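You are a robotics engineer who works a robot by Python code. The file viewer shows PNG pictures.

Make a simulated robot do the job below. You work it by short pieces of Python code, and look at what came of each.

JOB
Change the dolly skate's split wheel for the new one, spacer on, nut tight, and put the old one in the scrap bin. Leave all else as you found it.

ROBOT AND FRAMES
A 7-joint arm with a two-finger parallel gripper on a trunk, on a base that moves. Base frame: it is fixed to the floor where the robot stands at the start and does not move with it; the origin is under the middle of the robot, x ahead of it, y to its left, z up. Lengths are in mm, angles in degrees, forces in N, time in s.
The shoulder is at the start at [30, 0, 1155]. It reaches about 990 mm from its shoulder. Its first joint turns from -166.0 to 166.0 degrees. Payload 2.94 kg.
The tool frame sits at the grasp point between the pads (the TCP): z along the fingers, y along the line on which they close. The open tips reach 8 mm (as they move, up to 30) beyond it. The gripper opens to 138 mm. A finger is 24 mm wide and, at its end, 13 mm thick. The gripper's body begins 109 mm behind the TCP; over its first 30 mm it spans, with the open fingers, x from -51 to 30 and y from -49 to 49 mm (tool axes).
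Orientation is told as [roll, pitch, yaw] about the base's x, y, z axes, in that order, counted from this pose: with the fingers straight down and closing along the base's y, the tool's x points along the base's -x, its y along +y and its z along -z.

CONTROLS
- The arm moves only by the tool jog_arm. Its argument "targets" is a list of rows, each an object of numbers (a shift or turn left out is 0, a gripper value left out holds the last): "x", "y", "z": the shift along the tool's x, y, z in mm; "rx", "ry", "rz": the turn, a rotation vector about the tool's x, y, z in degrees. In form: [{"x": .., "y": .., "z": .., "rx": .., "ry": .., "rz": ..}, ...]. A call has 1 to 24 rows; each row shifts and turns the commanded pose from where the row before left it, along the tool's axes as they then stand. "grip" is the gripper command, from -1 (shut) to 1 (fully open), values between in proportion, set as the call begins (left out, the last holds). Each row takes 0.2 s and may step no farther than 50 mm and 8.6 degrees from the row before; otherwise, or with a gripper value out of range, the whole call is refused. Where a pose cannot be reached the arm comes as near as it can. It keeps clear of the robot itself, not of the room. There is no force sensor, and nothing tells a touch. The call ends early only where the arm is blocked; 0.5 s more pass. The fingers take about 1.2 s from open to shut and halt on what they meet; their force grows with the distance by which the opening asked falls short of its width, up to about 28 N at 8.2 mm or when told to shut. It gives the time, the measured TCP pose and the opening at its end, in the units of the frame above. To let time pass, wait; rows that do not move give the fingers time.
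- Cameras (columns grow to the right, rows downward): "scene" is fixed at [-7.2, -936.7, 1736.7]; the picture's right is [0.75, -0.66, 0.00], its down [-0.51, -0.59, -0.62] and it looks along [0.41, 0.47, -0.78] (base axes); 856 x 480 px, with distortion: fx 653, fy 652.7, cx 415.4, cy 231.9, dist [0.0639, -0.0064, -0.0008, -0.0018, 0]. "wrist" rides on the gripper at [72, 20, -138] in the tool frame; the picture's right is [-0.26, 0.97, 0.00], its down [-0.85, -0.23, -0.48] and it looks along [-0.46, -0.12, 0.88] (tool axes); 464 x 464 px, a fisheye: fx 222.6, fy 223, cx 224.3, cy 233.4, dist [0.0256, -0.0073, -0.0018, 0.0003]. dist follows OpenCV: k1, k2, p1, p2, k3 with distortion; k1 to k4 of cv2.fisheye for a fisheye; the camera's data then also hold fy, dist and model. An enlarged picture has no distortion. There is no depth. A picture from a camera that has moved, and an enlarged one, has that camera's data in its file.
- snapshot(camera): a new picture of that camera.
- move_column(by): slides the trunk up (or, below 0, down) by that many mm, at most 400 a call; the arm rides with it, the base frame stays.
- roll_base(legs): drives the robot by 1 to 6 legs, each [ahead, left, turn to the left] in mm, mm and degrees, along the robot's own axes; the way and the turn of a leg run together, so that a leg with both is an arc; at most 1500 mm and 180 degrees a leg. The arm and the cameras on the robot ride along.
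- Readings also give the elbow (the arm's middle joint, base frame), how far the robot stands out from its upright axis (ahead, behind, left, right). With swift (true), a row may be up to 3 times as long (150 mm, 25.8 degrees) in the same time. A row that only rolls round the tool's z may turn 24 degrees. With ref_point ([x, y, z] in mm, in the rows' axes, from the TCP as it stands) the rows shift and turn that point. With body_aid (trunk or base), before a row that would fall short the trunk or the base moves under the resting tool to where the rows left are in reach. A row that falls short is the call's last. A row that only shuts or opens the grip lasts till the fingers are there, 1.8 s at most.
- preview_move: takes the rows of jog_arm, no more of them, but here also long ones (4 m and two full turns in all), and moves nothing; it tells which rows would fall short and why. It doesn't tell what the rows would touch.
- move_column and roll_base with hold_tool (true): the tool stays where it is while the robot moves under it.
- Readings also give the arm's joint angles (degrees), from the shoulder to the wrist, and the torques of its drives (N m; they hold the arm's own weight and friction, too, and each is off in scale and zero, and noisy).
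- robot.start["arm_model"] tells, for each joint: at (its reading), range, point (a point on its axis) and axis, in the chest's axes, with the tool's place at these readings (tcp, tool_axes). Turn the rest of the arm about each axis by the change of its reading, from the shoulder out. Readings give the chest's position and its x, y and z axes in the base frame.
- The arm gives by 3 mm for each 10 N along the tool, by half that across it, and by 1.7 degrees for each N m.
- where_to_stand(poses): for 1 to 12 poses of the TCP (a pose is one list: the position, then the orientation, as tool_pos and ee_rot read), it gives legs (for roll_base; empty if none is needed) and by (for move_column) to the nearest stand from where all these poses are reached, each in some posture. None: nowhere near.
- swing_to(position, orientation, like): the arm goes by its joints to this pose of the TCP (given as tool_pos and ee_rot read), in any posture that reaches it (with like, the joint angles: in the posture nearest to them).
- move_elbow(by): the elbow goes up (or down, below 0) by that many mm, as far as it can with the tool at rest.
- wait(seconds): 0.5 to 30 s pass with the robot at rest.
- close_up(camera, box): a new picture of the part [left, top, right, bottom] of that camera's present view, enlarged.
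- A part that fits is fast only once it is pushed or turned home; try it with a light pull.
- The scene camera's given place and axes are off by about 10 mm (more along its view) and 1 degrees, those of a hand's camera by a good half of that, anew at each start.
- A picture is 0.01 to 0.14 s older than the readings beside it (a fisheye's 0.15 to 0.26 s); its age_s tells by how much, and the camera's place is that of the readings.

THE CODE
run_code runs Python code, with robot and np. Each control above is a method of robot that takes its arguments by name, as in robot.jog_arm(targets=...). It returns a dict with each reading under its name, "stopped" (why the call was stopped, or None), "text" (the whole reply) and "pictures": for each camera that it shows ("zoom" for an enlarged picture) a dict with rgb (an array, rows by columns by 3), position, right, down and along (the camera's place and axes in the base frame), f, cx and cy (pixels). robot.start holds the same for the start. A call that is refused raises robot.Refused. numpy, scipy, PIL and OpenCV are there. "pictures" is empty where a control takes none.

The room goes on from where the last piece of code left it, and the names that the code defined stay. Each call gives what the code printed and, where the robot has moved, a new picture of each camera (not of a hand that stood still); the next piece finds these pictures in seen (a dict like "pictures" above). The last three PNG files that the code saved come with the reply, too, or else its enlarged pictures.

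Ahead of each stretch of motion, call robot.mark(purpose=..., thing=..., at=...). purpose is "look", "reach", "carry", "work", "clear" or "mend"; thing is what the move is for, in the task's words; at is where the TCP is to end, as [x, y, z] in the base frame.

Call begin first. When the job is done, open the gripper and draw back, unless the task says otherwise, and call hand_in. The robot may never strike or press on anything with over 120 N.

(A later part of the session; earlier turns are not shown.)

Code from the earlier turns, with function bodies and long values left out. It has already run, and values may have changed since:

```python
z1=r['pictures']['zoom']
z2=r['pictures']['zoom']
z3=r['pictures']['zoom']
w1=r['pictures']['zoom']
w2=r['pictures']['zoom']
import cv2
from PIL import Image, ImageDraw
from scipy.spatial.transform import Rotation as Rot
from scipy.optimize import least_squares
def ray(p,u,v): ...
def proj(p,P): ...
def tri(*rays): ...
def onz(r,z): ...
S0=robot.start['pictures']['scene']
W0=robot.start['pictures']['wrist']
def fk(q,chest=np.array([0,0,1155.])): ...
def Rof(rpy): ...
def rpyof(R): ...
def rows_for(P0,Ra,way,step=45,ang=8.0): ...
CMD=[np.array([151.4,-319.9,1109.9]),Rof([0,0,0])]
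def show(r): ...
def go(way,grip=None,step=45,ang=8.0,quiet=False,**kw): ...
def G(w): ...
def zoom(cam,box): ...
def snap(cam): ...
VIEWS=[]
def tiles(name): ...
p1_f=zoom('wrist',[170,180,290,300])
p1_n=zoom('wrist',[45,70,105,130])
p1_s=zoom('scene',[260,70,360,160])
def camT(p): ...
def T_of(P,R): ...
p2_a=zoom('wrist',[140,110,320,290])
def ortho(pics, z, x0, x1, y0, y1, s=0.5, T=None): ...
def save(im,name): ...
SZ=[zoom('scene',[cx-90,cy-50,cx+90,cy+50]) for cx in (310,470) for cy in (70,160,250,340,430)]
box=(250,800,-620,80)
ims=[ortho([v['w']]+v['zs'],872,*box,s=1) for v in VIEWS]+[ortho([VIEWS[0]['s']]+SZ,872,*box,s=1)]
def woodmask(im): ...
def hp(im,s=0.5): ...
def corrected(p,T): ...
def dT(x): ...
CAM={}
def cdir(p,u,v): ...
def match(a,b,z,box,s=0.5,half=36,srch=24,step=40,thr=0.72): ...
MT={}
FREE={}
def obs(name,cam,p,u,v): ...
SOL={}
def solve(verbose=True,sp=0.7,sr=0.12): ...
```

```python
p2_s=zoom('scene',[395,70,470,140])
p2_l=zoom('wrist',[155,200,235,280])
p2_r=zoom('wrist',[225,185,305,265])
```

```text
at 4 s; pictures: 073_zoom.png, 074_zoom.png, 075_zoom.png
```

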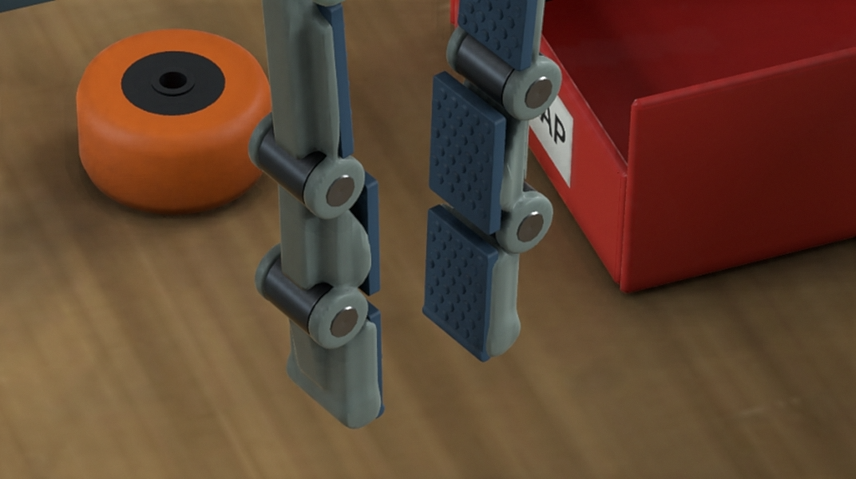

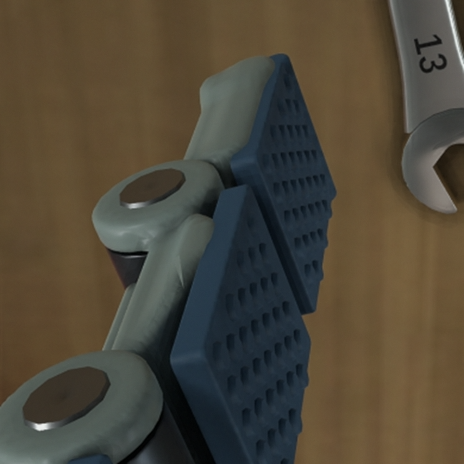

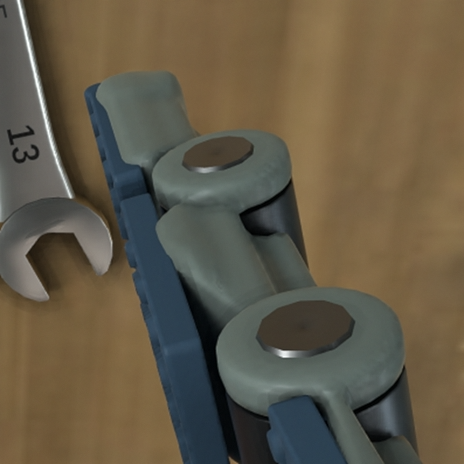

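```python
wp={'Ld':(p2_l,152,186),'Lp':(p2_l,66,395),'Rd':(p2_r,218,152),'Rp':(p2_r,305,325),'tipN':(p2_l,286,54),'tipF':(p2_l,336,193)}
sp2={'Rp':(341,191),'Rd':(344,322),'Lp':(538,93),'Ld':(531,227),'tipN':(485,361),'tipF':(423,311)}
sp1={'Rp':(307,211),'Rd':(333,329),'Lp':(532,229),'Ld':(543,345)}
for k in wp:
    obs('f2'+k,'p2',*wp[k]);obs('f2'+k,'S',p2_s,*sp2[k])
    if k in sp1: obs('f1'+k,'p1',*wp[k]);obs('f1'+k,'S',p1_s,*sp1[k])
obs('newwheel','S',p2_s,173,80)
obs('ring','p2',p2_a,177,43.5);obs('ring','S',z3,590,394);obs('ring','p1',VIEWS[1]['zs'][9],139,117)
solve(sp=1.0,sr=0.25)
def fp(name):
    return tri(*[(CAM[c]['T'][:3,3],CAM[c]['T'][:3,:3]@d) for c,d in FREE[name]])[0]
MNOM=np.eye(4);MNOM[:3,3]=[73.7,18.8,-139];MNOM[:3,:3]=(np.linalg.inv(T_of(*VIEWS[0]['cmd']))@camT(W0))[:3,:3]
for pre,c in (('f1','p1'),('f2','p2')):
    Tt=CAM[c]['T']@np.linalg.inv(MNOM@SOL['X'])
    print(c,'tool',Tt[:3,3],rpyof(Tt[:3,:3]))
    for k in wp:
        if pre+k in FREE: print(k,(np.linalg.inv(Tt)@np.r_[fp(pre+k),1])[:3],'cam',(np.linalg.inv(CAM[c]['T'])@np.r_[fp(pre+k),1])[:3])
```

```text
X [ 4.    3.38  0.97 -0.06  0.11  0.98] sd [2.14 2.63 3.45 0.14 0.19 0.29]
S [ 4.38 -5.04 14.17  1.21  0.21  0.68] sd [5.18 3.78 6.6  0.02 0.2  0.24]
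zt 887.1741737091049 4.533757434728653
start [ 0.    1.02  1.14 -0.   -0.21 -0.17]
p1 [ 0.66 -1.68 -1.19  0.04 -0.05  0.54]
p2 [-0.4   0.88  0.11 -0.05  0.29 -0.13]
('start', 'p1') 0.13064428903683623
('start', 'p2') 0.13029890307443703
('p1', 'p2') 0.14413231996254397
('start', 'S') 0.20144120716389596
('p1', 'S') 0.19047713065437913
('p2', 'S') 0.21489387347445155
nutY (array([ 337.69, -550.93,  965.89]), [1.05, 1.18, 0.22])
newwheel (array([ 682.51, -103.05,  915.56]), [0.06, 0.19, 0.16])
screw1 (array([ 387.  , -335.4 ,  910.22]), [0.34, 0.35])
screw2 (array([ 469.24, -367.54,  910.25]), [0.2, 0.21])
f2Ld (array([ 613.2 , -321.74, 1030.99]), [0.11, 0.1])
f1Ld (array([ 376.11, -330.62, 1107.57]), [1.14, 1.14])
f2Lp (array([ 614.57, -321.24, 1069.58]), [0.28, 0.28])
f1Lp (array([ 377.43, -331.31, 1146.55]), [1.01, 1.01])
f2Rd (array([ 556.67, -317.38, 1030.71]), [0.12, 0.11])
f1Rd (array([ 338.14, -288.18, 1108.32]), [1.19, 1.19])
f2Rp (array([ 555.97, -317.09, 1069.66]), [0.18, 0.18])
f1Rp (array([ 337.67, -287.71, 1148.11]), [1.17, 1.17])
f2tipN (array([ 600.44, -319.65,  995.13]), [0.62, 0.62])
f2tipF (array([ 601.59, -296.39,  995.73]), [0.25, 0.25])
ring (array([ 575.07, -388.  ,  896.16]), [0.43, 0.73, 0.7])
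p1 tool [ 366.94 -305.08 1097.12] [ 0.19  0.22 41.33]
Ld [ 10.02 -25.2  -10.5 ] cam [-30.17   0.25 146.69]
Lp [  9.64 -26.47 -49.49] cam [-30.89  19.42 112.73]
Rd [ 10.51  31.74 -11.05] cam [ 24.45 -13.91 139.04]
Rp [ 10.71  32.54 -50.84] cam [ 25.57   4.63 103.85]
p2 tool [ 590.06 -308.5  1019.18] [ 0.13  0.07 85.97]
Ld [ 11.6  -23.99 -11.84] cam [-29.42  -0.74 144.64]
Lp [ 11.06 -25.23 -50.44] cam [-30.08  18.37 111.08]
Rd [ 11.21  32.71 -11.44] cam [ 25.2  -14.56 138.26]
Rp [ 11.03  33.51 -50.39] cam [ 26.4    3.91 103.98]
tipN [ 10.37 -11.2   24.04] cam [-17.15 -19.9  175.22]
tipF [-12.91 -10.71  23.41] cam [-10.28  -0.06 185.3 ]
at 4 s; pictures: none, as the robot has not moved
```

```python
def lens(d,k,kind):
    d=np.atleast_2d(d)
    if kind=='w':
        th=np.arccos(np.clip(d[:,2],-1,1));rr=np.linalg.norm(d[:,:2],axis=1)+1e-12
        e=d[:,:2]/rr[:,None]*th[:,None]
        e=e*(1+k[0]/100+k[3]/100*th[:,None]**2)+k[1:3]/100
        t=np.linalg.norm(e,axis=1)+1e-12
        return np.c_[e/t[:,None]*np.sin(t)[:,None],np.cos(t)]
    e=d[:,:2]/d[:,2:];e=e*(1+k[0]/100+k[3]/100*(e**2).sum(1)[:,None])+k[1:3]/100
    o=np.c_[e,np.ones(len(e))];return o/np.linalg.norm(o,axis=1)[:,None]
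def solve2(sp=1.0,sr=0.25,sl=1.0,verbose=True):
    wn=[n for n in CAM if CAM[n]['kind']=='w']
    def Ts(x):
        X=dT(x[:6]);T={'S':CAM['S']['T0']@dT(x[6:12])}
        for i,n in enumerate(wn): T[n]=CAM[n]['T0']@dT(x[21+6*i:27+6*i])@X
        return T
    pre=[(k,np.array([m[1] for m in M]),np.array([m[3] for m in M])) for k,M in MT.items() if len(M)]
    def res(x,parts=False):
        T=Ts(x);z=880+x[12];out=[];info={}
        L_=lambda n,d: lens(d,x[13:17] if n!='S' else x[17:21],CAM[n]['kind'])
        for (a,b),da,db in pre:
            PP=[]
            for n,d in ((a,da),(b,db)):
                D=L_(n,d)@T[n][:3,:3].T;o=T[n][:3,3];PP.append(o+D*((z-o[2])/D[:,2])[:,None])
            e=(PP[0]-PP[1])[:,:2];info[a,b]=np.median(np.linalg.norm(e,axis=1));out.append(e.ravel()/0.4)
        for n,L in FREE.items():
            if len(L)<2: continue
            rs=[(T[c][:3,3],T[c][:3,:3]@L_(c,d)[0]) for c,d in L];P,_=tri(*rs);info[n]=(P,_)
            for o,d in rs: out.append(np.cross(P-o,d)/0.2)
        if parts: return info
        return np.concatenate(out)
    def full(x):
        r=res(x);r=r/np.sqrt(np.sqrt(1+r*r/4))
        pr=[x[:3]/4,x[3:6]/0.5,x[6:9]/12,x[9:12]/1.0,x[13:21]/sl]+[np.r_[x[21+6*i:24+6*i]/sp,x[24+6*i:27+6*i]/sr] for i in range(len(wn))]
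        return np.concatenate([r]+pr)
    x=np.zeros(21+6*len(wn));s=least_squares(full,x+1e-3,diff_step=None,x_scale='jac');x=s.x
    cov=np.linalg.inv(s.jac.T@s.jac);sd=np.sqrt(np.diag(cov))
    if verbose:
        print('cost',s.cost,s.status,s.nfev)
        print('X',x[:6],'sd',sd[:6]);print('S',x[6:12],'sd',sd[6:12]);print('zt',880+x[12],sd[12]);print('lens',x[13:21],sd[13:21])
        for i,n in enumerate(wn): print(n,x[21+6*i:27+6*i])
        for k,v in res(x,True).items(): print(k,v)
    return x,Ts(x)
_=solve2(sl=1.0)
```

```text
cost 337.34015757636575 2 23
X [ 6.35  5.5   1.48 -0.08  0.25  0.94] sd [2.18 2.63 3.48 0.16 0.21 0.29]
S [ 1.17 -8.46 23.05  1.6  -0.26  0.61] sd [5.18 3.78 7.67 0.26 0.25 0.24]
zt 890.493067153819 4.538380769127592
lens [-0.04 -0.17 -0.04  0.14 -0.21  0.83  0.61  0.39] [0.18 0.17 0.12 0.09 0.56 0.29 0.46 0.74]
start [ 0.41  1.19  0.94  0.07 -0.23 -0.2 ]
p1 [-0.14 -1.79 -1.16  0.08  0.03  0.55]
p2 [ 0.15  0.94  0.31 -0.16  0.27 -0.12]
('start', 'p1') 0.1357904228861951
('start', 'p2') 0.1462727063956007
('p1', 'p2') 0.138635623880233
('start', 'S') 0.2167173342381466
('p1', 'S') 0.2051674715063675
('p2', 'S') 0.23491700166369106
nutY (array([ 338.1 , -546.1 ,  969.05]), [1.08, 1.31, 0.32])
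newwheel (array([ 679.5 , -101.95,  918.66]), [0.05, 0.17, 0.13])
screw1 (array([ 386.85, -332.59,  913.44]), [0.34, 0.35])
screw2 (array([ 468.23, -364.34,  913.52]), [0.2, 0.21])
f2Ld (array([ 610.51, -319.05, 1033.23]), [0.11, 0.11])
f1Ld (array([ 375.82, -328.11, 1109.44]), [0.82, 0.82])
f2Lp (array([ 611.54, -318.92, 1071.82]), [0.41, 0.41])
f1Lp (array([ 376.91, -328.92, 1148.29]), [0.71, 0.71])
f2Rd (array([ 554.75, -314.61, 1032.66]), [0.24, 0.24])
f1Rd (array([ 338.33, -286.  , 1109.95]), [0.79, 0.79])
f2Rp (array([ 554.05, -314.32, 1071.19]), [0.36, 0.35])
f1Rp (array([ 337.66, -285.85, 1149.81]), [0.71, 0.71])
f2tipN (array([ 598.04, -316.84,  997.53]), [0.53, 0.53])
f2tipF (array([ 599.19, -293.82,  998.12]), [0.16, 0.16])
ring (array([ 573.09, -384.37,  899.47]), [0.41, 0.66, 0.65])
at 4 s; pictures: none, as the robot has not moved
```

```python
def shift_between(pa,pb,z,bx,s=0.25):
    A=hp(ortho(pa,z,*bx,s=s),s);B=hp(ortho(pb,z,*bx,s=s),s)
    w=cv2.createHanningWindow(A.shape[::-1],cv2.CV_32F)
    (dx,dy),q=cv2.phaseCorrelate(A,B,w);return (round(-dy*s,2),round(-dx*s,2),round(q,2))
c=onz(ray(p1_n,250,260),950)
print('p1 tile0 vs later',shift_between([VIEWS[1]['zs'][0]],[p1_n],950,(c[0]-30,c[0]+30,c[1]-30,c[1]+30)))
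print('p1 raw vs later',shift_between([VIEWS[1]['w']],[p1_n],950,(c[0]-30,c[0]+30,c[1]-30,c[1]+30)))
c=onz(ray(p2_a,177,60),890)
print('p2 tile vs later',shift_between(VIEWS[2]['zs'],[p2_a],890,(c[0]-20,c[0]+20,c[1]-20,c[1]+20)))
n=zoom('wrist',[170,80,250,160])
print('p2 tile vs now',shift_between(VIEWS[2]['zs'],[n],890,(c[0]-20,c[0]+20,c[1]-20,c[1]+20)))
for v in VIEWS:
    print([ (tuple(z['position']),z['age_s']) for z in v['zs'][:12:4]], v['w']['position'])
print(n['position'],p1_n['position'],p1_n['age_s'])
p2_ring=n
```

```text
p1 tile0 vs later (0.03, 0.08, 0.85)
p1 raw vs later (0.02, 0.05, 0.19)
p2 tile vs later (0.03, -0.11, 1.08)
p2 tile vs now (0.0, 0.01, 1.11)
[((np.float64(78.6), np.float64(-300.1), np.float64(1248.9)), 0.221), ((np.float64(78.6), np.float64(-300.1), np.float64(1248.9)), 0.221), ((np.float64(78.6), np.float64(-300.1), np.float64(1248.9)), 0.221)] [  78.6 -300.1 1248.9]
[((np.float64(302.0), np.float64(-339.3), np.float64(1236.2)), 0.217), ((np.float64(302.0), np.float64(-339.3), np.float64(1236.2)), 0.217), ((np.float64(302.0), np.float64(-339.3), np.float64(1236.2)), 0.217)] [ 302.  -339.3 1236.2]
[((np.float64(565.8), np.float64(-381.2), np.float64(1158.0)), 0.196), ((np.float64(565.8), np.float64(-381.2), np.float64(1158.0)), 0.196), ((np.float64(565.8), np.float64(-381.2), np.float64(1158.0)), 0.196)] [ 565.8 -381.2 1158. ]
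[ 565.8 -381.2 1158. ] [ 302.  -339.3 1236.2] 0.217
at 4 s; pictures: 076_zoom.png
```

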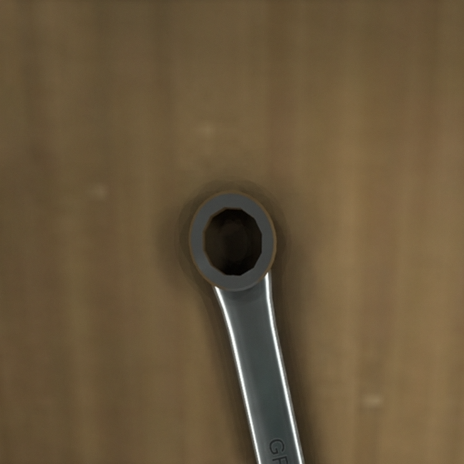

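```python
print(cdir(p1_f,43,202),cdir(p2_l,152,186));print(cdir(p1_f,357,120),cdir(p2_r,218,152));print(cdir(p1_f,415,236),cdir(p2_r,305,325))
p2_ring=zoom('wrist',[190,98,228,136]);p2_jaw=zoom('wrist',[215,208,255,248])
def cp(p,n): return corrected(p,CAM[n]['T'])
A=ortho([cp(p2_ring,'p2')],896,560,590,-403,-373,s=0.06)
c=onz(ray(cp(p2_jaw,'p2'),232,232),893);print(c)
B=ortho([cp(p2_jaw,'p2')],893,c[0]-20,c[0]+20,c[1]-20,c[1]+20,s=0.08)
g=lambda im:(255*(im/255.)**0.6).astype(np.uint8)
save(g(np.hstack([A[:500,:500],B[:500,:500]])),'o.png')
```

```text
[-0.2  -0.    0.98] [-0.2  -0.01  0.98]
[ 0.18 -0.1   0.98] [ 0.18 -0.1   0.98]
[0.24 0.04 0.97] [0.25 0.03 0.97]
[ 593.17 -243.21  893.  ]
at 4 s; pictures: o.png
```

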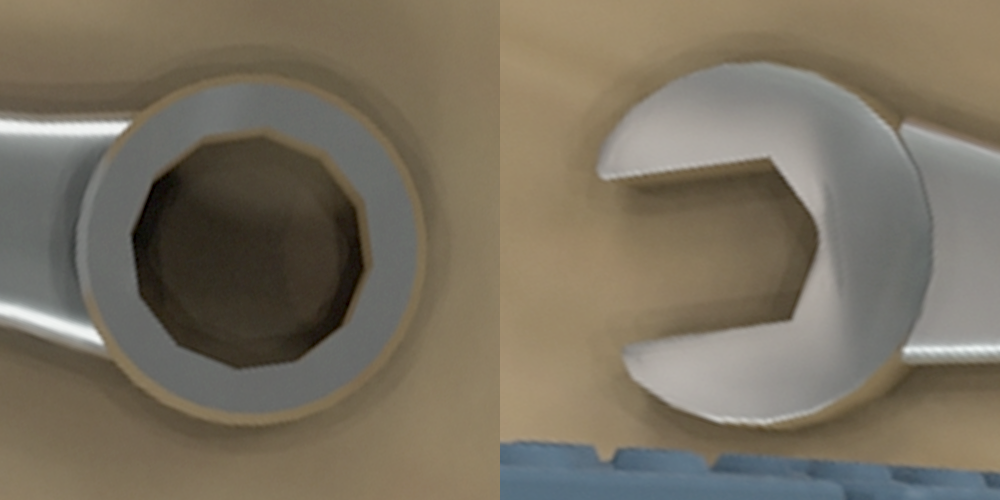

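```python
for k in ('Ld','Rd','Rp'): pass
FREE['f1Ld'][0]=('p1',cdir(p1_f,43,202));FREE['f1Rd'][0]=('p1',cdir(p1_f,357,120));FREE['f1Rp'][0]=('p1',cdir(p1_f,415,236));FREE.pop('f1Lp',None)
def avgT(v):
    P=(np.array(v['r']['tool_pos'])+v['cmd'][0])/2
    R=Rot.from_matrix([Rof(v['r']['ee_rot']),v['cmd'][1]]).mean().as_matrix()
    return T_of(P,R)
for v in VIEWS: CAM[v['name']]['Tt0']=avgT(v)
M0=MNOM.copy();M0[:3,3]=[72.5,19.5,-138.5]
def solve3(sp=1.0,sr=0.3,verbose=True,x0=None):
    wn=[n for n in CAM if CAM[n]['kind']=='w']
    def Ts(x):
        M=dT(np.r_[x[:3],0,0,0])@M0@dT(np.r_[0,0,0,x[3:6]]);T={'S':CAM['S']['T0']@dT(x[6:12])};Tt={}
        for i,n in enumerate(wn): Tt[n]=CAM[n]['Tt0']@dT(x[13+6*i:19+6*i]);T[n]=Tt[n]@M
        return T,Tt,M
    pre=[(k,np.array([m[1] for m in M]),np.array([m[3] for m in M])) for k,M in MT.items() if len(M)]
    def res(x,parts=False):
        T,Tt,M=Ts(x);z=885+x[12];out=[];info={}
        for (a,b),da,db in pre:
            PP=[]
            for n,d in ((a,da),(b,db)):
                D=d@T[n][:3,:3].T;o=T[n][:3,3];PP.append(o+D*((z-o[2])/D[:,2])[:,None])
            e=(PP[0]-PP[1])[:,:2];info[a,b]=np.median(np.linalg.norm(e,axis=1));out.append(e.ravel()/0.4)
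        for n,L in FREE.items():
            if len(L)<2: continue
            rs=[(T[c][:3,3],T[c][:3,:3]@d) for c,d in L];P,_=tri(*rs);info[n]=(P,_)
            for o,d in rs: out.append(np.cross(P-o,d)/0.3)
        f=lambda k:(np.linalg.inv(Tt['p2'])@np.r_[info['f2'+k][0],1])[:3]
        out.append(np.array([f('Ld')[1]+f('Rd')[1],f('Lp')[1]+f('Rp')[1],f('tipN')[0]+f('tipF')[0],f('Ld')[2]-f('Rd')[2],f('Ld')[0]-f('Rd')[0]])/0.4)
        for k in wp: info['tool '+k]=f(k)
        if parts: return info
        return np.concatenate(out)
    def full(x):
        r=res(x);r[:-5]=r[:-5]/np.sqrt(np.sqrt(1+r[:-5]**2/2))
        pr=[x[:3]/3.5,x[3:6]/0.5,x[6:9]/12,x[9:12]/1.0]+[np.r_[x[13+6*i:16+6*i]/sp,x[16+6*i:19+6*i]/sr] for i in range(len(wn))]
        return np.concatenate([r]+pr)
    x=np.zeros(13+6*len(wn))
    if 'x3' in SOL: x[:len(SOL['x3'])]=SOL['x3'][:len(x)]
    s=least_squares(full,x,x_scale='jac');x=s.x
    T,Tt,M=Ts(x)
    for n in CAM: CAM[n]['T']=T[n]
    for n in Tt: CAM[n]['Tt']=Tt[n]
    cov=np.linalg.inv(s.jac.T@s.jac);sd=np.sqrt(np.diag(cov))
    SOL.update(M=M,S=T['S'],zt=885+x[12],x3=x)
    if verbose:
        print('M',M[:3,3],x[3:6],'sd',sd[:6]);print('S',x[6:12],'sd',sd[6:12]);print('zt',885+x[12],sd[12])
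        for i,n in enumerate(wn): print(n,x[13+6*i:19+6*i],Tt[n][:3,3],rpyof(Tt[n][:3,:3]))
        for k,v in res(x,True).items(): print(k,v)
solve3()
N=fp('nutY')
A=ortho([cp(z1,'S')],N[2]-2,N[0]-15,N[0]+15,N[1]-15,N[1]+15,s=0.06)
B=ortho([cp(p1_n,'p1')],N[2]-2,N[0]-15,N[0]+15,N[1]-15,N[1]+15,s=0.06)
save(np.hstack([A[:500,:500],B[:500,:500]]),'o.png')
```

```text
M [  71.37   17.81 -138.48] [0.02 0.07 0.95] sd [0.58 0.39 3.36 0.16 0.16 0.18]
S [11.01  0.49  1.41  1.21  0.2   0.67] sd [2.17 2.38 3.75 0.02 0.1  0.12]
zt 880.7884592023911 3.5908670099999194
start [-2.2  -0.36  0.22  0.29 -0.02 -0.05] [ 153.8  -319.76 1109.83] [-0.24 -0.02  0.05]
p1 [ 2.18  1.12 -1.5  -0.2   0.01  0.67] [ 367.24 -305.03 1097.35] [ 0.2   0.12 41.33]
p2 [-1.04 -0.03  1.28 -0.14 -0.06 -0.13] [ 591.55 -311.02 1018.37] [ 0.14 -0.01 85.98]
('start', 'p1') 0.13196127413637526
('start', 'p2') 0.13120234877539755
('p1', 'p2') 0.14055775976408683
('start', 'S') 0.2061549883449405
('p1', 'S') 0.2011118015443329
('p2', 'S') 0.2255740254749701
nutY (array([ 339.63, -558.69,  960.66]), [1.05, 1.17, 0.19])
newwheel (array([ 689.28, -104.32,  910.05]), [0.16, 0.04, 0.19])
screw1 (array([ 389.67, -339.87,  904.18]), [0.35, 0.35])
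screw2 (array([ 473.17, -372.48,  904.2 ]), [0.21, 0.21])
f2Ld (array([ 619.27, -325.97, 1026.87]), [0.1, 0.1])
f1Ld (array([ 378.7 , -334.93, 1104.5 ]), [1.1, 1.1])
f2Lp (array([ 620.55, -325.58, 1066.2 ]), [0.25, 0.24])
f2Rd (array([ 561.89, -321.54, 1026.56]), [0.1, 0.09])
f1Rd (array([ 340.2 , -291.75, 1105.1 ]), [1.15, 1.15])
f2Rp (array([ 561.18, -321.27, 1066.13]), [0.15, 0.15])
f1Rp (array([ 339.65, -291.36, 1145.6 ]), [1.15, 1.15])
f2tipN (array([ 606.34, -323.84,  990.44]), [0.64, 0.64])
f2tipF (array([ 607.48, -300.27,  991.09]), [0.26, 0.26])
ring (array([ 580.59, -393.25,  889.96]), [0.43, 0.73, 0.74])
tool Ld [ 12.97 -28.68  -8.56]
tool Lp [ 12.49 -29.83 -47.9 ]
tool Rd [12.58 28.87 -8.12]
tool Rp [ 12.35  29.7  -47.68]
tool tipN [ 11.76 -15.72  27.9 ]
tool tipF [-11.84 -15.2   27.24]
at 4 s; pictures: o.png
```

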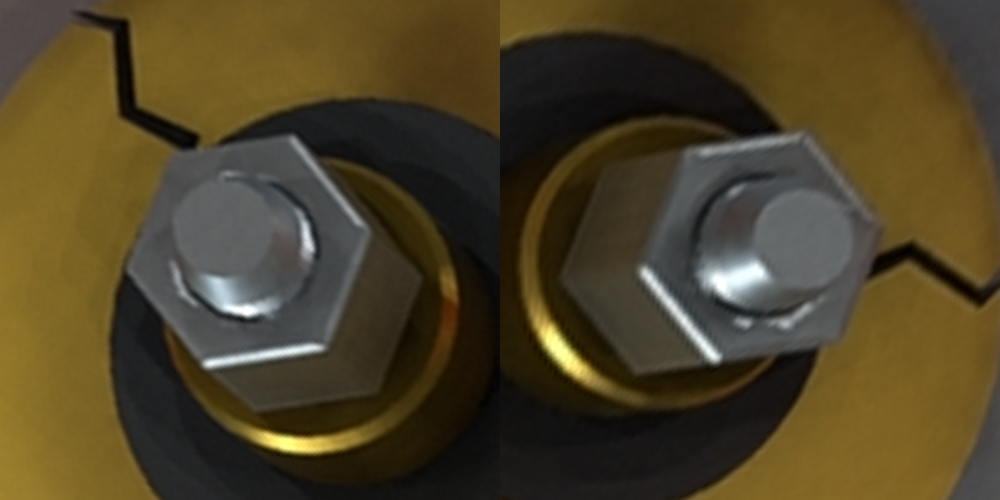

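```python
ringP=fp('ring');print(ringP)
thr=onz(ray(cp(p2_jaw,'p2'),232,232),SOL['zt']+6);print(thr)
c=thr
B=ortho([cp(p2_jaw,'p2')],SOL['zt']+6,c[0]-20,c[0]+20,c[1]-20,c[1]+20,s=0.08)
u=(thr-ringP)[:2];u/=np.linalg.norm(u);print(np.degrees(np.arctan2(u[1],u[0])))
gp=thr[:2]-98*u;print(gp)
way=[([gp[0],gp[1],950],Rof([0,0,-97]))]
mid=[((CMD[0]+way[0][0])/2,Rof([0,0,-5.5]))]
rows=rows_for(CMD[0],CMD[1],mid+way,step=1000,ang=100)
more=[([gp[0],gp[1],1070],Rof([0,0,-97])),([400,-400,1070],Rof([0,0,-160])),([259,-500,1040],Rof([0,0,-216])),([259,-500,980],Rof([0,0,-216])),([245,-590,980],Rof([0,0,-160])),([282,-640,980],Rof([0,0,-125]))]
print(robot.preview_move(targets=rows_for(CMD[0],CMD[1],mid+way+more,step=1000,ang=100))['text'])
robot.mark(purpose="reach",thing="spanner",at=[float(gp[0]),float(gp[1]),910])
r=go(mid+way,grip=G(21),ang=8.4)
print(r['text'].split('\n')[7])
v=tiles('p3')
p3_a=zoom('wrist',[130,60,320,250])
```

```text
[ 580.59 -393.25  889.96]
[ 598.95 -246.26  886.79]
82.87875271345497
[ 586.8  -343.51]
every row is in reach
t 8.7 pos [586.5, -343.0, 949.4] rot [0.1, 0.0, -97.1] w 20.9 stopped None
  cmd [ 586.8  -343.51  950.  ] [  0.   0. -97.]  d [-0.3   0.51 -0.6 ]
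  q [-127.3, -65.0, -130.2, 56.4, -45.7, 75.2, 85.5] tq [-0.1, 22.86, 6.61, -6.13, 0.09, 0.15, 0.06] chest [-0.4, 0.7, 1155.4]
joints allow a turn about the tool's z of: [90.0, -260.0]
at 9 s; pictures: scene, wrist, 092_zoom.png, 093_zoom.png, 095_zoom.png
```

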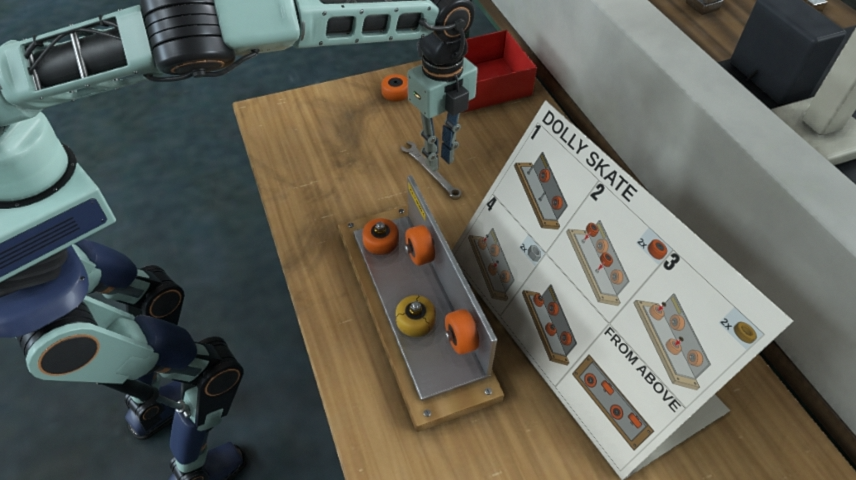

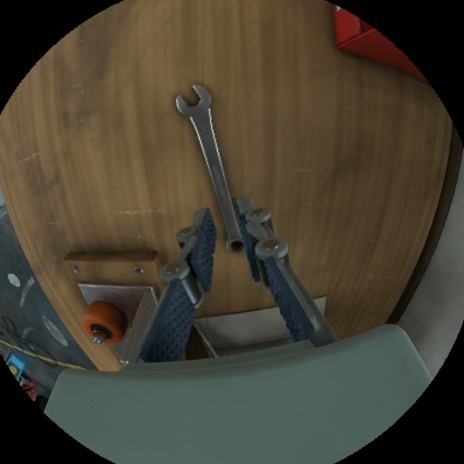

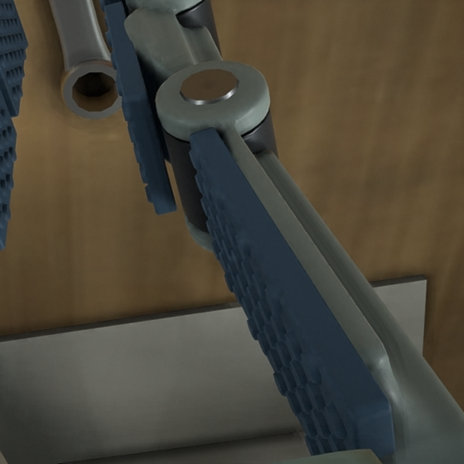

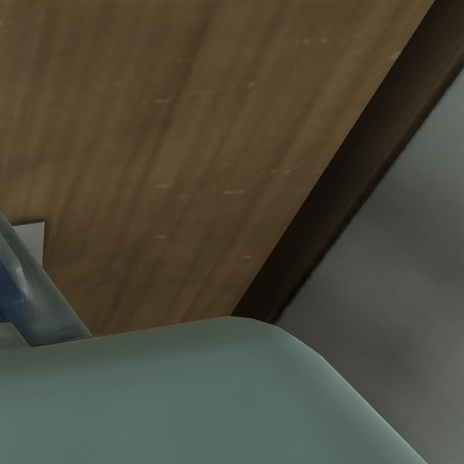

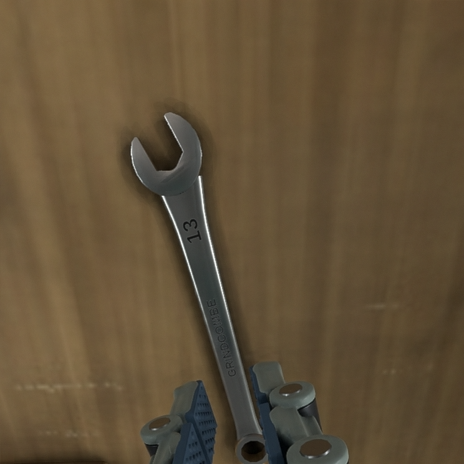

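```python
def addcam(v):
    Tt=avgT(v);CAM[v['name']]=dict(T0=camT(v['w']),Tt0=Tt,Tt=Tt,T=Tt@SOL['M'],pics=[v['w']]+v['zs'],kind='w')
addcam(VIEWS[3])
for a in ('p2','p1','S'):
    MT['p3',a]=match('p3',a,SOL['zt'],(400,800,-480,-60),step=36)
    print(a,len(MT['p3',a]),np.median([m[5]-m[4] for m in MT['p3',a]],0))
p3_s=zoom('scene',[400,115,480,200])
p3_f=zoom('wrist',[180,185,280,285])
p3_j=zoom('wrist',[170,78,218,126])
```

```text
p2 110 [1.14 0.16 0.  ]
p1 63 [1.31 0.1  0.  ]
S 132 [1.21 0.21 0.  ]
at 9 s; pictures: 097_zoom.png, 098_zoom.png, 099_zoom.png
```

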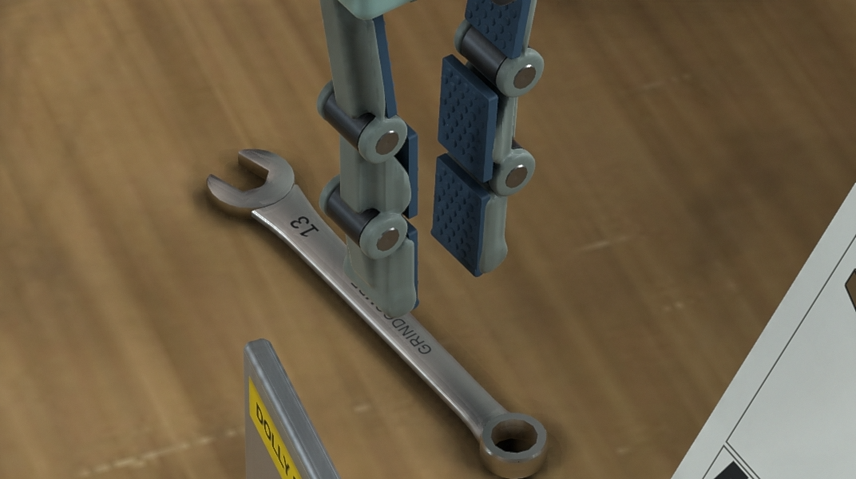

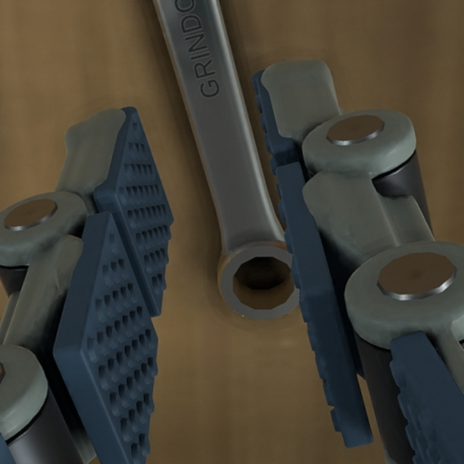

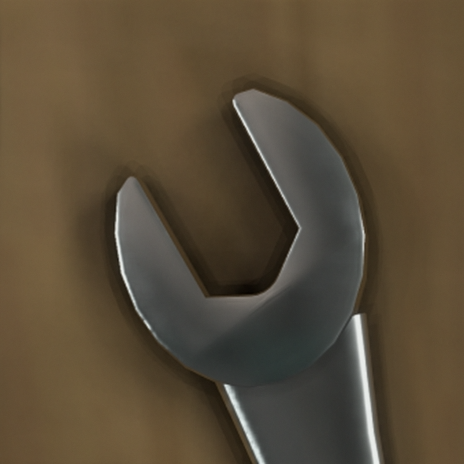

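```python
obs('f3tipR','p3',p3_f,252,75);obs('f3tipR','S',p3_s,431,233)
obs('ring','p3',p3_f,264,283)
solve3()
def sweep(pa,na,pb,nb,c,h,zs,s=0.15):
    out=[]
    for z in zs:
        bx=(c[0]-h,c[0]+h,c[1]-h,c[1]+h)
        A,B=[cv2.cvtColor(ortho([cp(p,n) for p in pp],z,*bx,s=s),cv2.COLOR_RGB2GRAY).astype(np.float32) for pp,n in ((pa,na),(pb,nb))]
        A,B=[cv2.GaussianBlur(x,(0,0),2)-cv2.GaussianBlur(x,(0,0),8) for x in (A,B)]
        out.append(np.corrcoef(A.ravel(),B.ravel())[0,1])
    k=int(np.argmax(out));return zs[k],out[k]
zt=SOL['zt']
for nm,uv in (('13',(191,230)),('text',(218,325)),('text2',(229,360))):
    c=onz(ray(cp(p3_a,'p3'),*uv),zt+6)
    print(nm,c,[ (round(z-zt,2),round(q,2)) for z,q in (sweep([p3_a,p3_f],'p3',[z3],'S',c,3.5,np.arange(zt,zt+12,0.2)),sweep([p3_a,p3_f],'p3',[p2_a],'p2',c,3.5,np.arange(zt,zt+12,0.2)))])
print('cornerA',tri(ray(cp(p3_j,'p3'),299,229),ray(cp(z3,'S'),311,97.5)))
Ti=np.linalg.inv(CAM['p3']['Tt'])
print('tipR tool',(Ti@np.r_[fp('f3tipR'),1])[:3])
def toolray(p,u,v):
    M=SOL['M'];return M[:3,3],M[:3,:3]@cdir(p,u,v)
def onplane(r,ax,val):
    o,d=r;return o+d*(val-o[ax])/d[ax]
for nm,p,uv in (('Rd30',p2_r,(218,152)),('Rp30',p2_r,(305,325)),('Ld30',p2_l,(152,186)),('Rd21',p3_f,(355,129)),('Rp21',p3_f,(417,274)),('Ld21',p3_f,(31,213))):
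    print(nm,onplane(toolray(p,*uv),0,12.6))
for nm,p,uv in (('tipN30',p2_l,(286,54)),('tipN21',p3_f,(134,107))): print(nm,onplane(toolray(p,*uv),0,11.8))
for nm,uv in (('Rd138',(357,205)),('Rp138',(400,236)),('Ld138',(105,266)),('Lp138',(75,308))): print(nm,onplane(toolray(W0,*uv),0,12.6))
A=ortho([cp(p,'p3') for p in [p3_a,p3_j,p3_f]],zt+5.5,565,625,-410,-225,s=0.15)
save(A,'o.png')
```

```text
M [  71.27   17.78 -138.56] [-0.01  0.07  0.95] sd [0.51 0.35 3.36 0.14 0.14 0.17]
S [10.88 -0.11  3.31  1.2   0.18  0.67] sd [1.96 2.3  3.49 0.02 0.09 0.11]
zt 881.5386865461284 3.5058803991199547
start [-2.47 -0.41  0.35  0.29  0.01 -0.04] [ 154.07 -319.81 1109.7 ] [-0.24  0.01  0.04]
p1 [ 2.38  1.15 -1.37 -0.21  0.06  0.67] [ 367.07 -305.14 1097.22] [ 0.21  0.16 41.33]
p2 [-0.9   0.68  1.34 -0.16 -0.03 -0.14] [ 590.84 -311.1  1018.31] [ 0.16  0.02 85.99]
p3 [ 0.31  0.57 -0.33  0.12 -0.09  0.04] [ 587.26 -343.01  950.03] [ -0.07  -0.09 -97.09]
('start', 'p1') 0.12382176525767803
('start', 'p2') 0.13452702422664164
('p1', 'p2') 0.14265607383062237
('start', 'S') 0.20076831619058422
('p1', 'S') 0.19588322172942957
('p2', 'S') 0.23497882128813577
('p3', 'p2') 0.1358821075437025
('p3', 'p1') 0.14957593781952555
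('p3', 'S') 0.13986850667967254
nutY (array([ 339.5 , -558.26,  961.28]), [1.05, 1.16, 0.16])
newwheel (array([ 688.25, -104.93,  910.69]), [0.15, 0.03, 0.17])
screw1 (array([ 389.41, -339.92,  904.87]), [0.34, 0.34])
screw2 (array([ 472.7 , -372.46,  904.91]), [0.2, 0.2])
f2Ld (array([ 618.47, -326.05, 1027.27]), [0.1, 0.1])
f1Ld (array([ 378.53, -334.97, 1104.73]), [1.1, 1.1])
f2Lp (array([ 619.72, -325.69, 1066.55]), [0.25, 0.25])
f2Rd (array([ 561.24, -321.63, 1026.96]), [0.1, 0.1])
f1Rd (array([ 340.12, -291.87, 1105.31]), [1.16, 1.16])
f2Rp (array([ 560.54, -321.35, 1066.42]), [0.16, 0.16])
f1Rp (array([ 339.61, -291.45, 1145.69]), [1.15, 1.15])
f2tipN (array([ 605.57, -323.92,  990.92]), [0.64, 0.64])
f2tipF (array([ 606.7 , -300.4 ,  991.57]), [0.26, 0.26])
ring (array([ 579.98, -393.18,  890.6 ]), [0.43, 0.71, 0.79, 0.23])
f3tipR (array([ 599.33, -333.42,  922.52]), [0.05, 0.02])
tool Ld [ 12.98 -28.58  -9.04]
tool Lp [ 12.55 -29.7  -48.32]
tool Rd [12.57 28.81 -8.57]
tool Rp [ 12.36  29.64 -48.03]
tool tipN [ 11.75 -15.67  27.35]
tool tipF [-11.79 -15.15  26.69]
13 [ 596.35 -275.69  887.54] [(np.float64(5.4), np.float64(0.95)), (np.float64(5.4), np.float64(0.95))]
text [ 590.31 -319.3   887.54] [(np.float64(6.0), np.float64(0.44)), (np.float64(5.8), np.float64(0.6))]
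text2 [ 588.23 -338.17  887.54] [(np.float64(6.2), np.float64(0.83)), (np.float64(6.2), np.float64(0.82))]
cornerA (array([ 605.76, -247.94,  886.83]), [0.13, 0.13])
tipR tool [11.05 10.83 27.48]
Rd30 [12.6  28.83 -8.37]
Rp30 [ 12.6   29.61 -48.1 ]
Ld30 [ 12.6  -28.79  -8.16]
Rd21 [12.6  24.21 -9.17]
Rp21 [ 12.6   25.12 -48.82]
Ld21 [ 12.6  -24.17  -8.79]
tipN30 [ 11.8  -14.93  26.  ]
tipN21 [ 11.8 -10.5  25.4]
Rd138 [ 12.6   81.07 -32.6 ]
Rp138 [ 12.6   82.98 -70.24]
Ld138 [ 12.6  -81.7  -28.77]
Lp138 [ 12.6  -84.58 -68.19]
at 9 s; pictures: o.png
```

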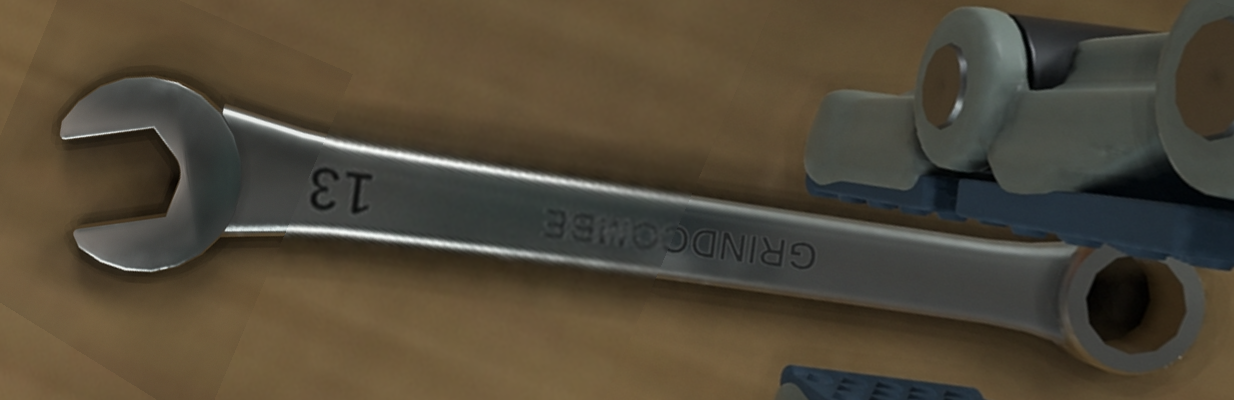

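```python
r=go([(CMD[0]+[0.3,0,-34],-97.2),(CMD[0]+[0.3,0,-39.8],-97.2)])
v=tiles('p4');addcam(v)
p4_s=zoom('scene',[400,130,480,200])
p4_f=zoom('wrist',[180,170,280,270])
for a in ('p3','p2','S'):
    MT['p4',a]=match('p4',a,SOL['zt'],(430,770,-460,-100),step=36)
    print(a,len(MT['p4',a]),np.median([m[5]-m[4] for m in MT['p4',a]],0))
solve3(verbose=False)
Tt=CAM['p4']['Tt'];print(Tt[:3,3],rpyof(Tt[:3,:3]),SOL['zt'],Tt[2,3]-SOL['zt'],SOL['M'][:3,3])
```

```text
t 9.4 pos [587.4, -343.2, 909.0] rot [0.0, 0.1, -97.0] w 20.9 stopped None
  cmd [ 587.1  -343.51  910.2 ] [  0.    0.  -97.2]  d [ 0.3   0.31 -1.2 ]
  q [-127.4, -68.0, -131.2, 57.6, -47.3, 71.6, 86.4] tq [0.95, 24.04, 6.54, -5.67, -0.07, -0.05, 0.13] chest [-0.4, 0.7, 1155.5]
p3 98 [-0.24  1.67  0.  ]
p2 65 [-0.57  1.45  0.  ]
S 86 [-0.77  1.77  0.  ]
[ 587.75 -342.37  910.79] [ -0.27   0.09 -97.01] 881.2005604712823 29.589173048785938 [  71.35   17.9  -138.55]
at 9 s; pictures: scene, wrist, 113_zoom.png, 115_zoom.png, 116_zoom.png
```

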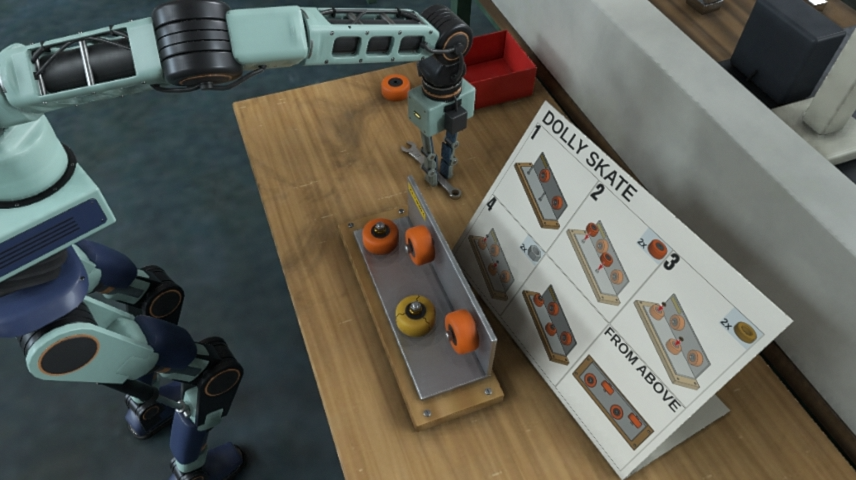

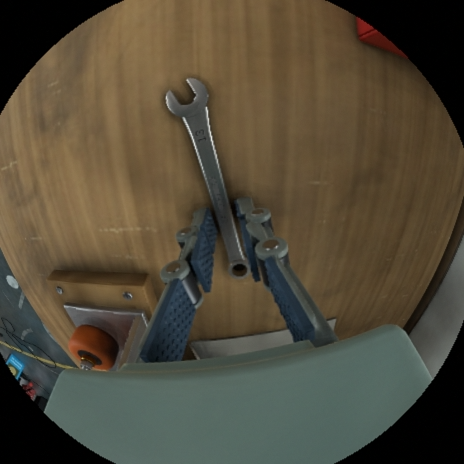

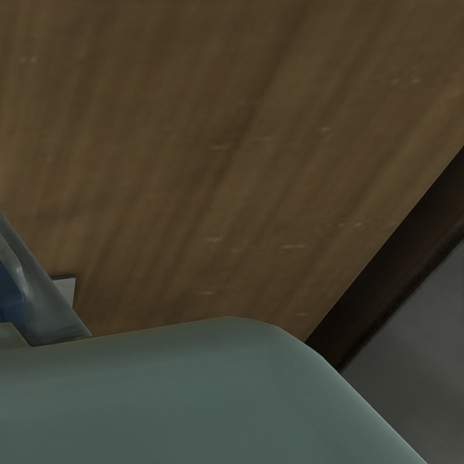

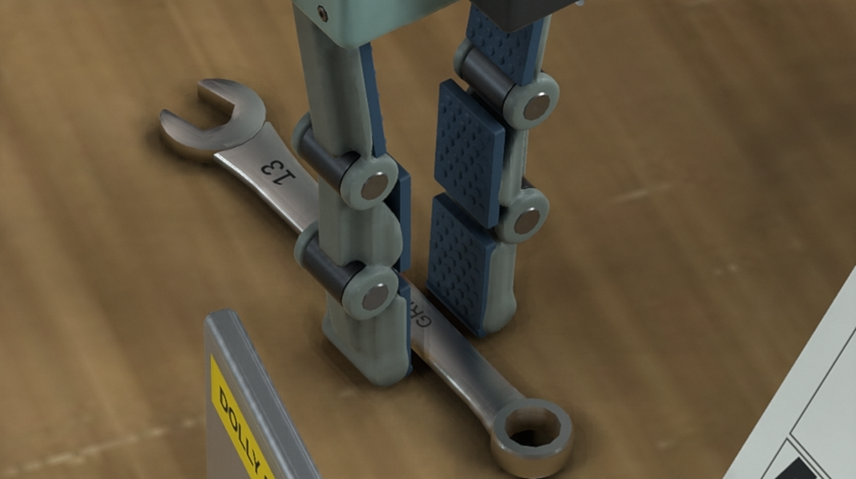

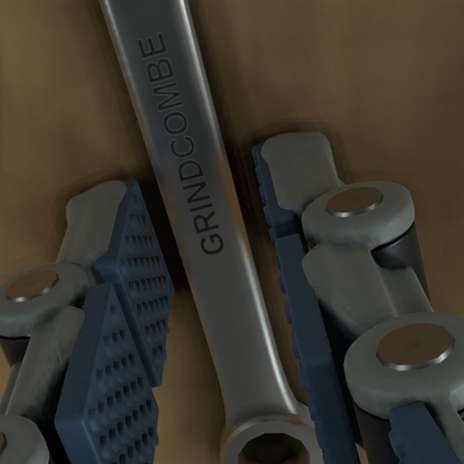

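```python
print(tri(ray(cp(p4_f,'p4'),252,147),ray(cp(p4_s,'S'),426,285)),SOL['zt'])
r=go([(CMD[0]+[0,0,-1.7],-97.2)]+[(CMD[0]+[0,0,-1.7],-97.2)]*3,grip=-1)
SP_PICK=(CMD[0].copy(),CMD[1].copy())
g_s=zoom('scene',[400,130,480,200])
g_f=zoom('wrist',[180,170,280,270])
g_j=zoom('wrist',[160,70,216,126])
```

```text
(array([ 599.64, -332.7 ,  882.82]), [0.09, 0.09]) 881.2005604712823
t 10.3 pos [587.3, -343.4, 908.5] rot [0.0, 0.1, -97.1] w 13.1 stopped None
  cmd [ 587.1  -343.51  908.5 ] [  0.    0.  -97.2]  d [0.2  0.11 0.  ]
  q [-127.4, -68.0, -131.2, 57.6, -47.3, 71.6, 86.5] tq [0.3, 22.73, 6.19, -5.43, 0.0, 0.04, 0.05] chest [-0.6, 0.9, 1155.5]
at 10 s; pictures: scene, wrist, 119_zoom.png, 120_zoom.png, 121_zoom.png
```

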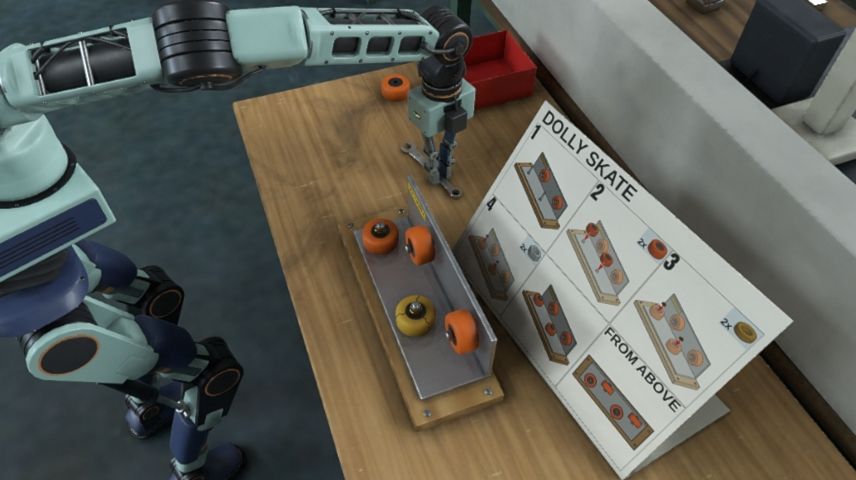

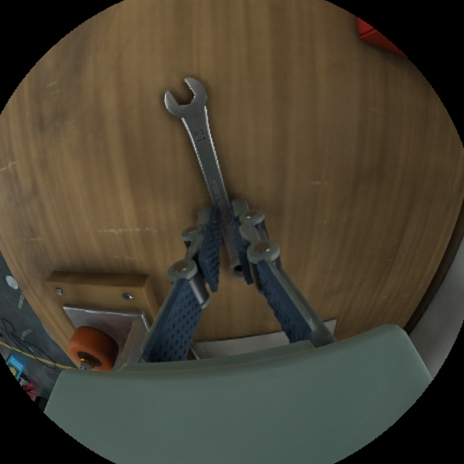

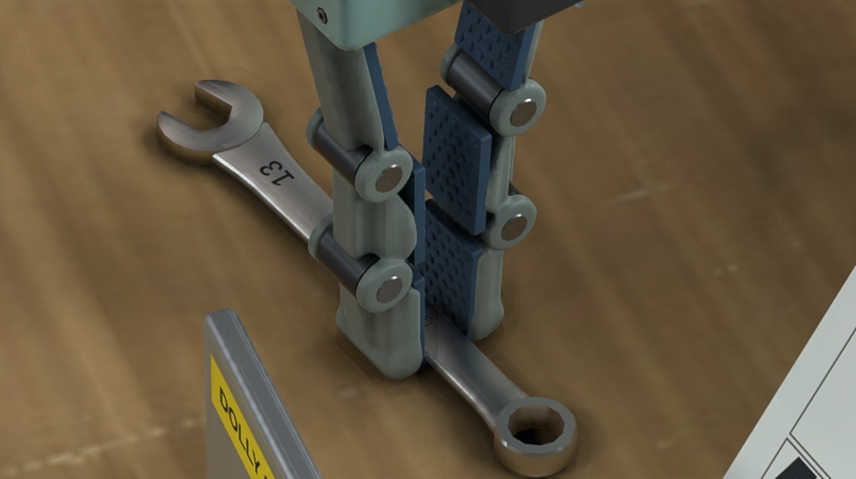

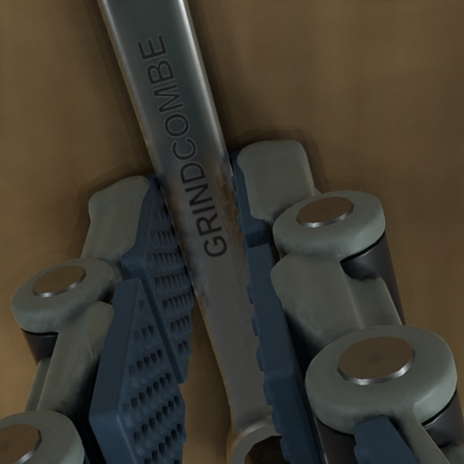

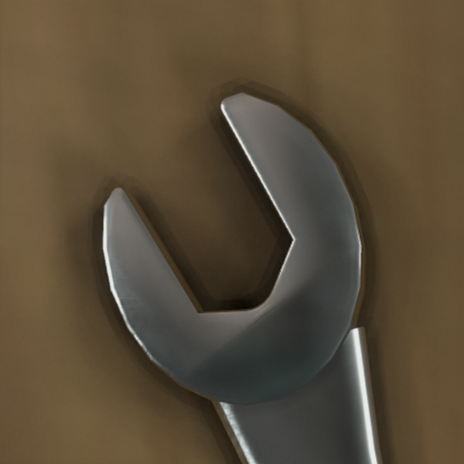

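```python
v=tiles('p5');addcam(v)
for a in ('p4','p3'):
    MT['p5',a]=match('p5',a,SOL['zt'],(430,770,-460,-100),step=48)
solve3(verbose=False)
Tt=CAM['p5']['Tt'];print(Tt[:3,3],rpyof(Tt[:3,:3]),SOL['zt'],Tt[2,3]-SOL['zt'],SOL['M'][:3,3])
zj=SOL['zt']+5.3
Ti=np.linalg.inv(Tt)
J={k:(Ti@np.r_[onz(ray(cp(g_j,'p5'),*uv),zj),1])[:3] for k,uv in dict(A=(294.5,239),B=(199,313.5),tA=(222,105),tB=(123,191),V=(262,306)).items()}
print(J,np.linalg.norm(J['A']-J['B']))
jd=(J['tA']-J['A'])+(J['tB']-J['B']);jd/=np.linalg.norm(jd);print(jd,np.degrees(np.arctan2(jd[1],jd[0])))
SEAT=(J['A']+J['B'])/2+jd*3.9;print(SEAT)
JA=-np.degrees(np.arctan2(jd[1],jd[0]))
def tcp_for(P,yaw): return np.array(P)-Rof([0,0,yaw])@SEAT
NUT=fp('nutY');print(NUT)
jdir=-21.;yaw=jdir+JA-180;print(yaw)
u=np.array([np.cos(np.radians(jdir)),np.sin(np.radians(jdir)),0])
hov=tcp_for([NUT[0],NUT[1],NUT[2]+32]-22*u,yaw);print(hov)
```

```text
[ 587.44 -342.64  909.22] [ -0.09   0.08 -97.11] 881.0744465684611 28.141013338627317 [  71.36   17.94 -138.54]
{'A': array([95.69,  5.99, 22.97]), 'B': array([92.03, -7.11, 22.98]), 'tA': array([109.1 ,   2.51,  22.99]), 'tB': array([105.07, -10.89,  23.01]), 'V': array([90.71,  0.19, 22.97])} 13.598685051656469
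[ 0.96 -0.26  0.  ] -15.35391182098281
[97.62 -1.59 22.98]
[ 338.99 -558.57  960.84]
-185.6460881790172
[ 221.15 -542.67 1015.82]
at 10 s; pictures: 133_zoom.png, 134_zoom.png, 135_zoom.png
```

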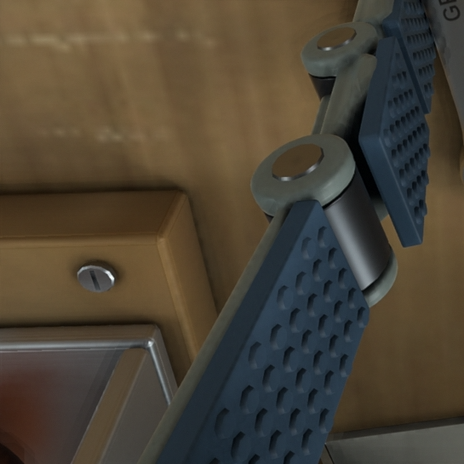

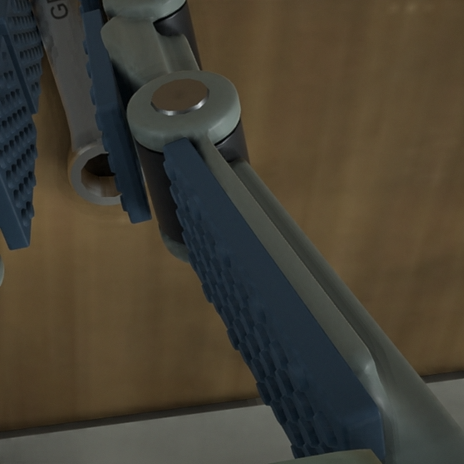

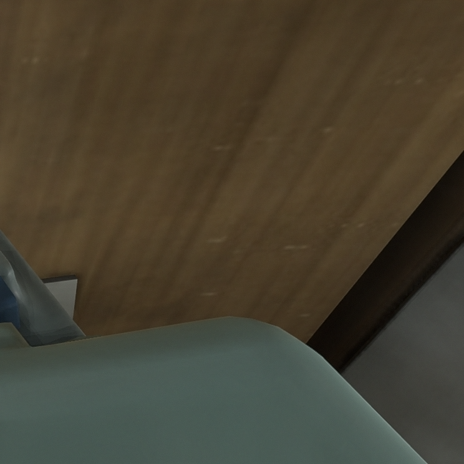

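```python
yaw=jdir-JA-180
hov=tcp_for([NUT[0],NUT[1],NUT[2]+32]-22*u,yaw);print(yaw,hov)
way=[([587,-343.5,945],-97.2),([560,-340,1020],-104),([490,-345,1065],-125),([390,-385,1065],-160),([300,-445,1050],-192),(hov,yaw)]
print(robot.preview_move(targets=rows_for(CMD[0],CMD[1],[(p,Rof([0,0,y])) for p,y in way],step=48,ang=8.4))['text'])
robot.mark(purpose="carry",thing="spanner",at=[float(x) for x in hov])
r=go(way,step=48,ang=8.4)
print(r['text'].split('\n')[6:8])
v=tiles('n1');addcam(v)
n1_j=zoom('wrist',[150,50,226,126])
n1_s=zoom('scene',[350,260,460,345])
```

```text
-216.3539118209828 [ 238.88 -494.1  1015.82]
every row is in reach
t 14.6 pos [238.8, -494.4, 1015.4] rot [0.1, 0.1, 143.7] w 13.1 stopped None
  cmd [ 238.88 -494.1  1015.82] [  0.     0.   143.65]  d [-0.08 -0.3  -0.42]
  q [-84.5, -38.5, -138.3, 89.6, -27.9, 62.6, 169.3] tq [0.08, 18.38, 5.53, -7.26, 0.11, -0.05, 0.05] chest [-0.4, 0.7, 1155.2]
['elbow: [25.6, -245.5, 1421.8]', "joints allow a turn about the tool's z of: [0.0, -360.0]"]
at 15 s; pictures: scene, wrist, 151_zoom.png, 153_zoom.png, 154_zoom.png
```

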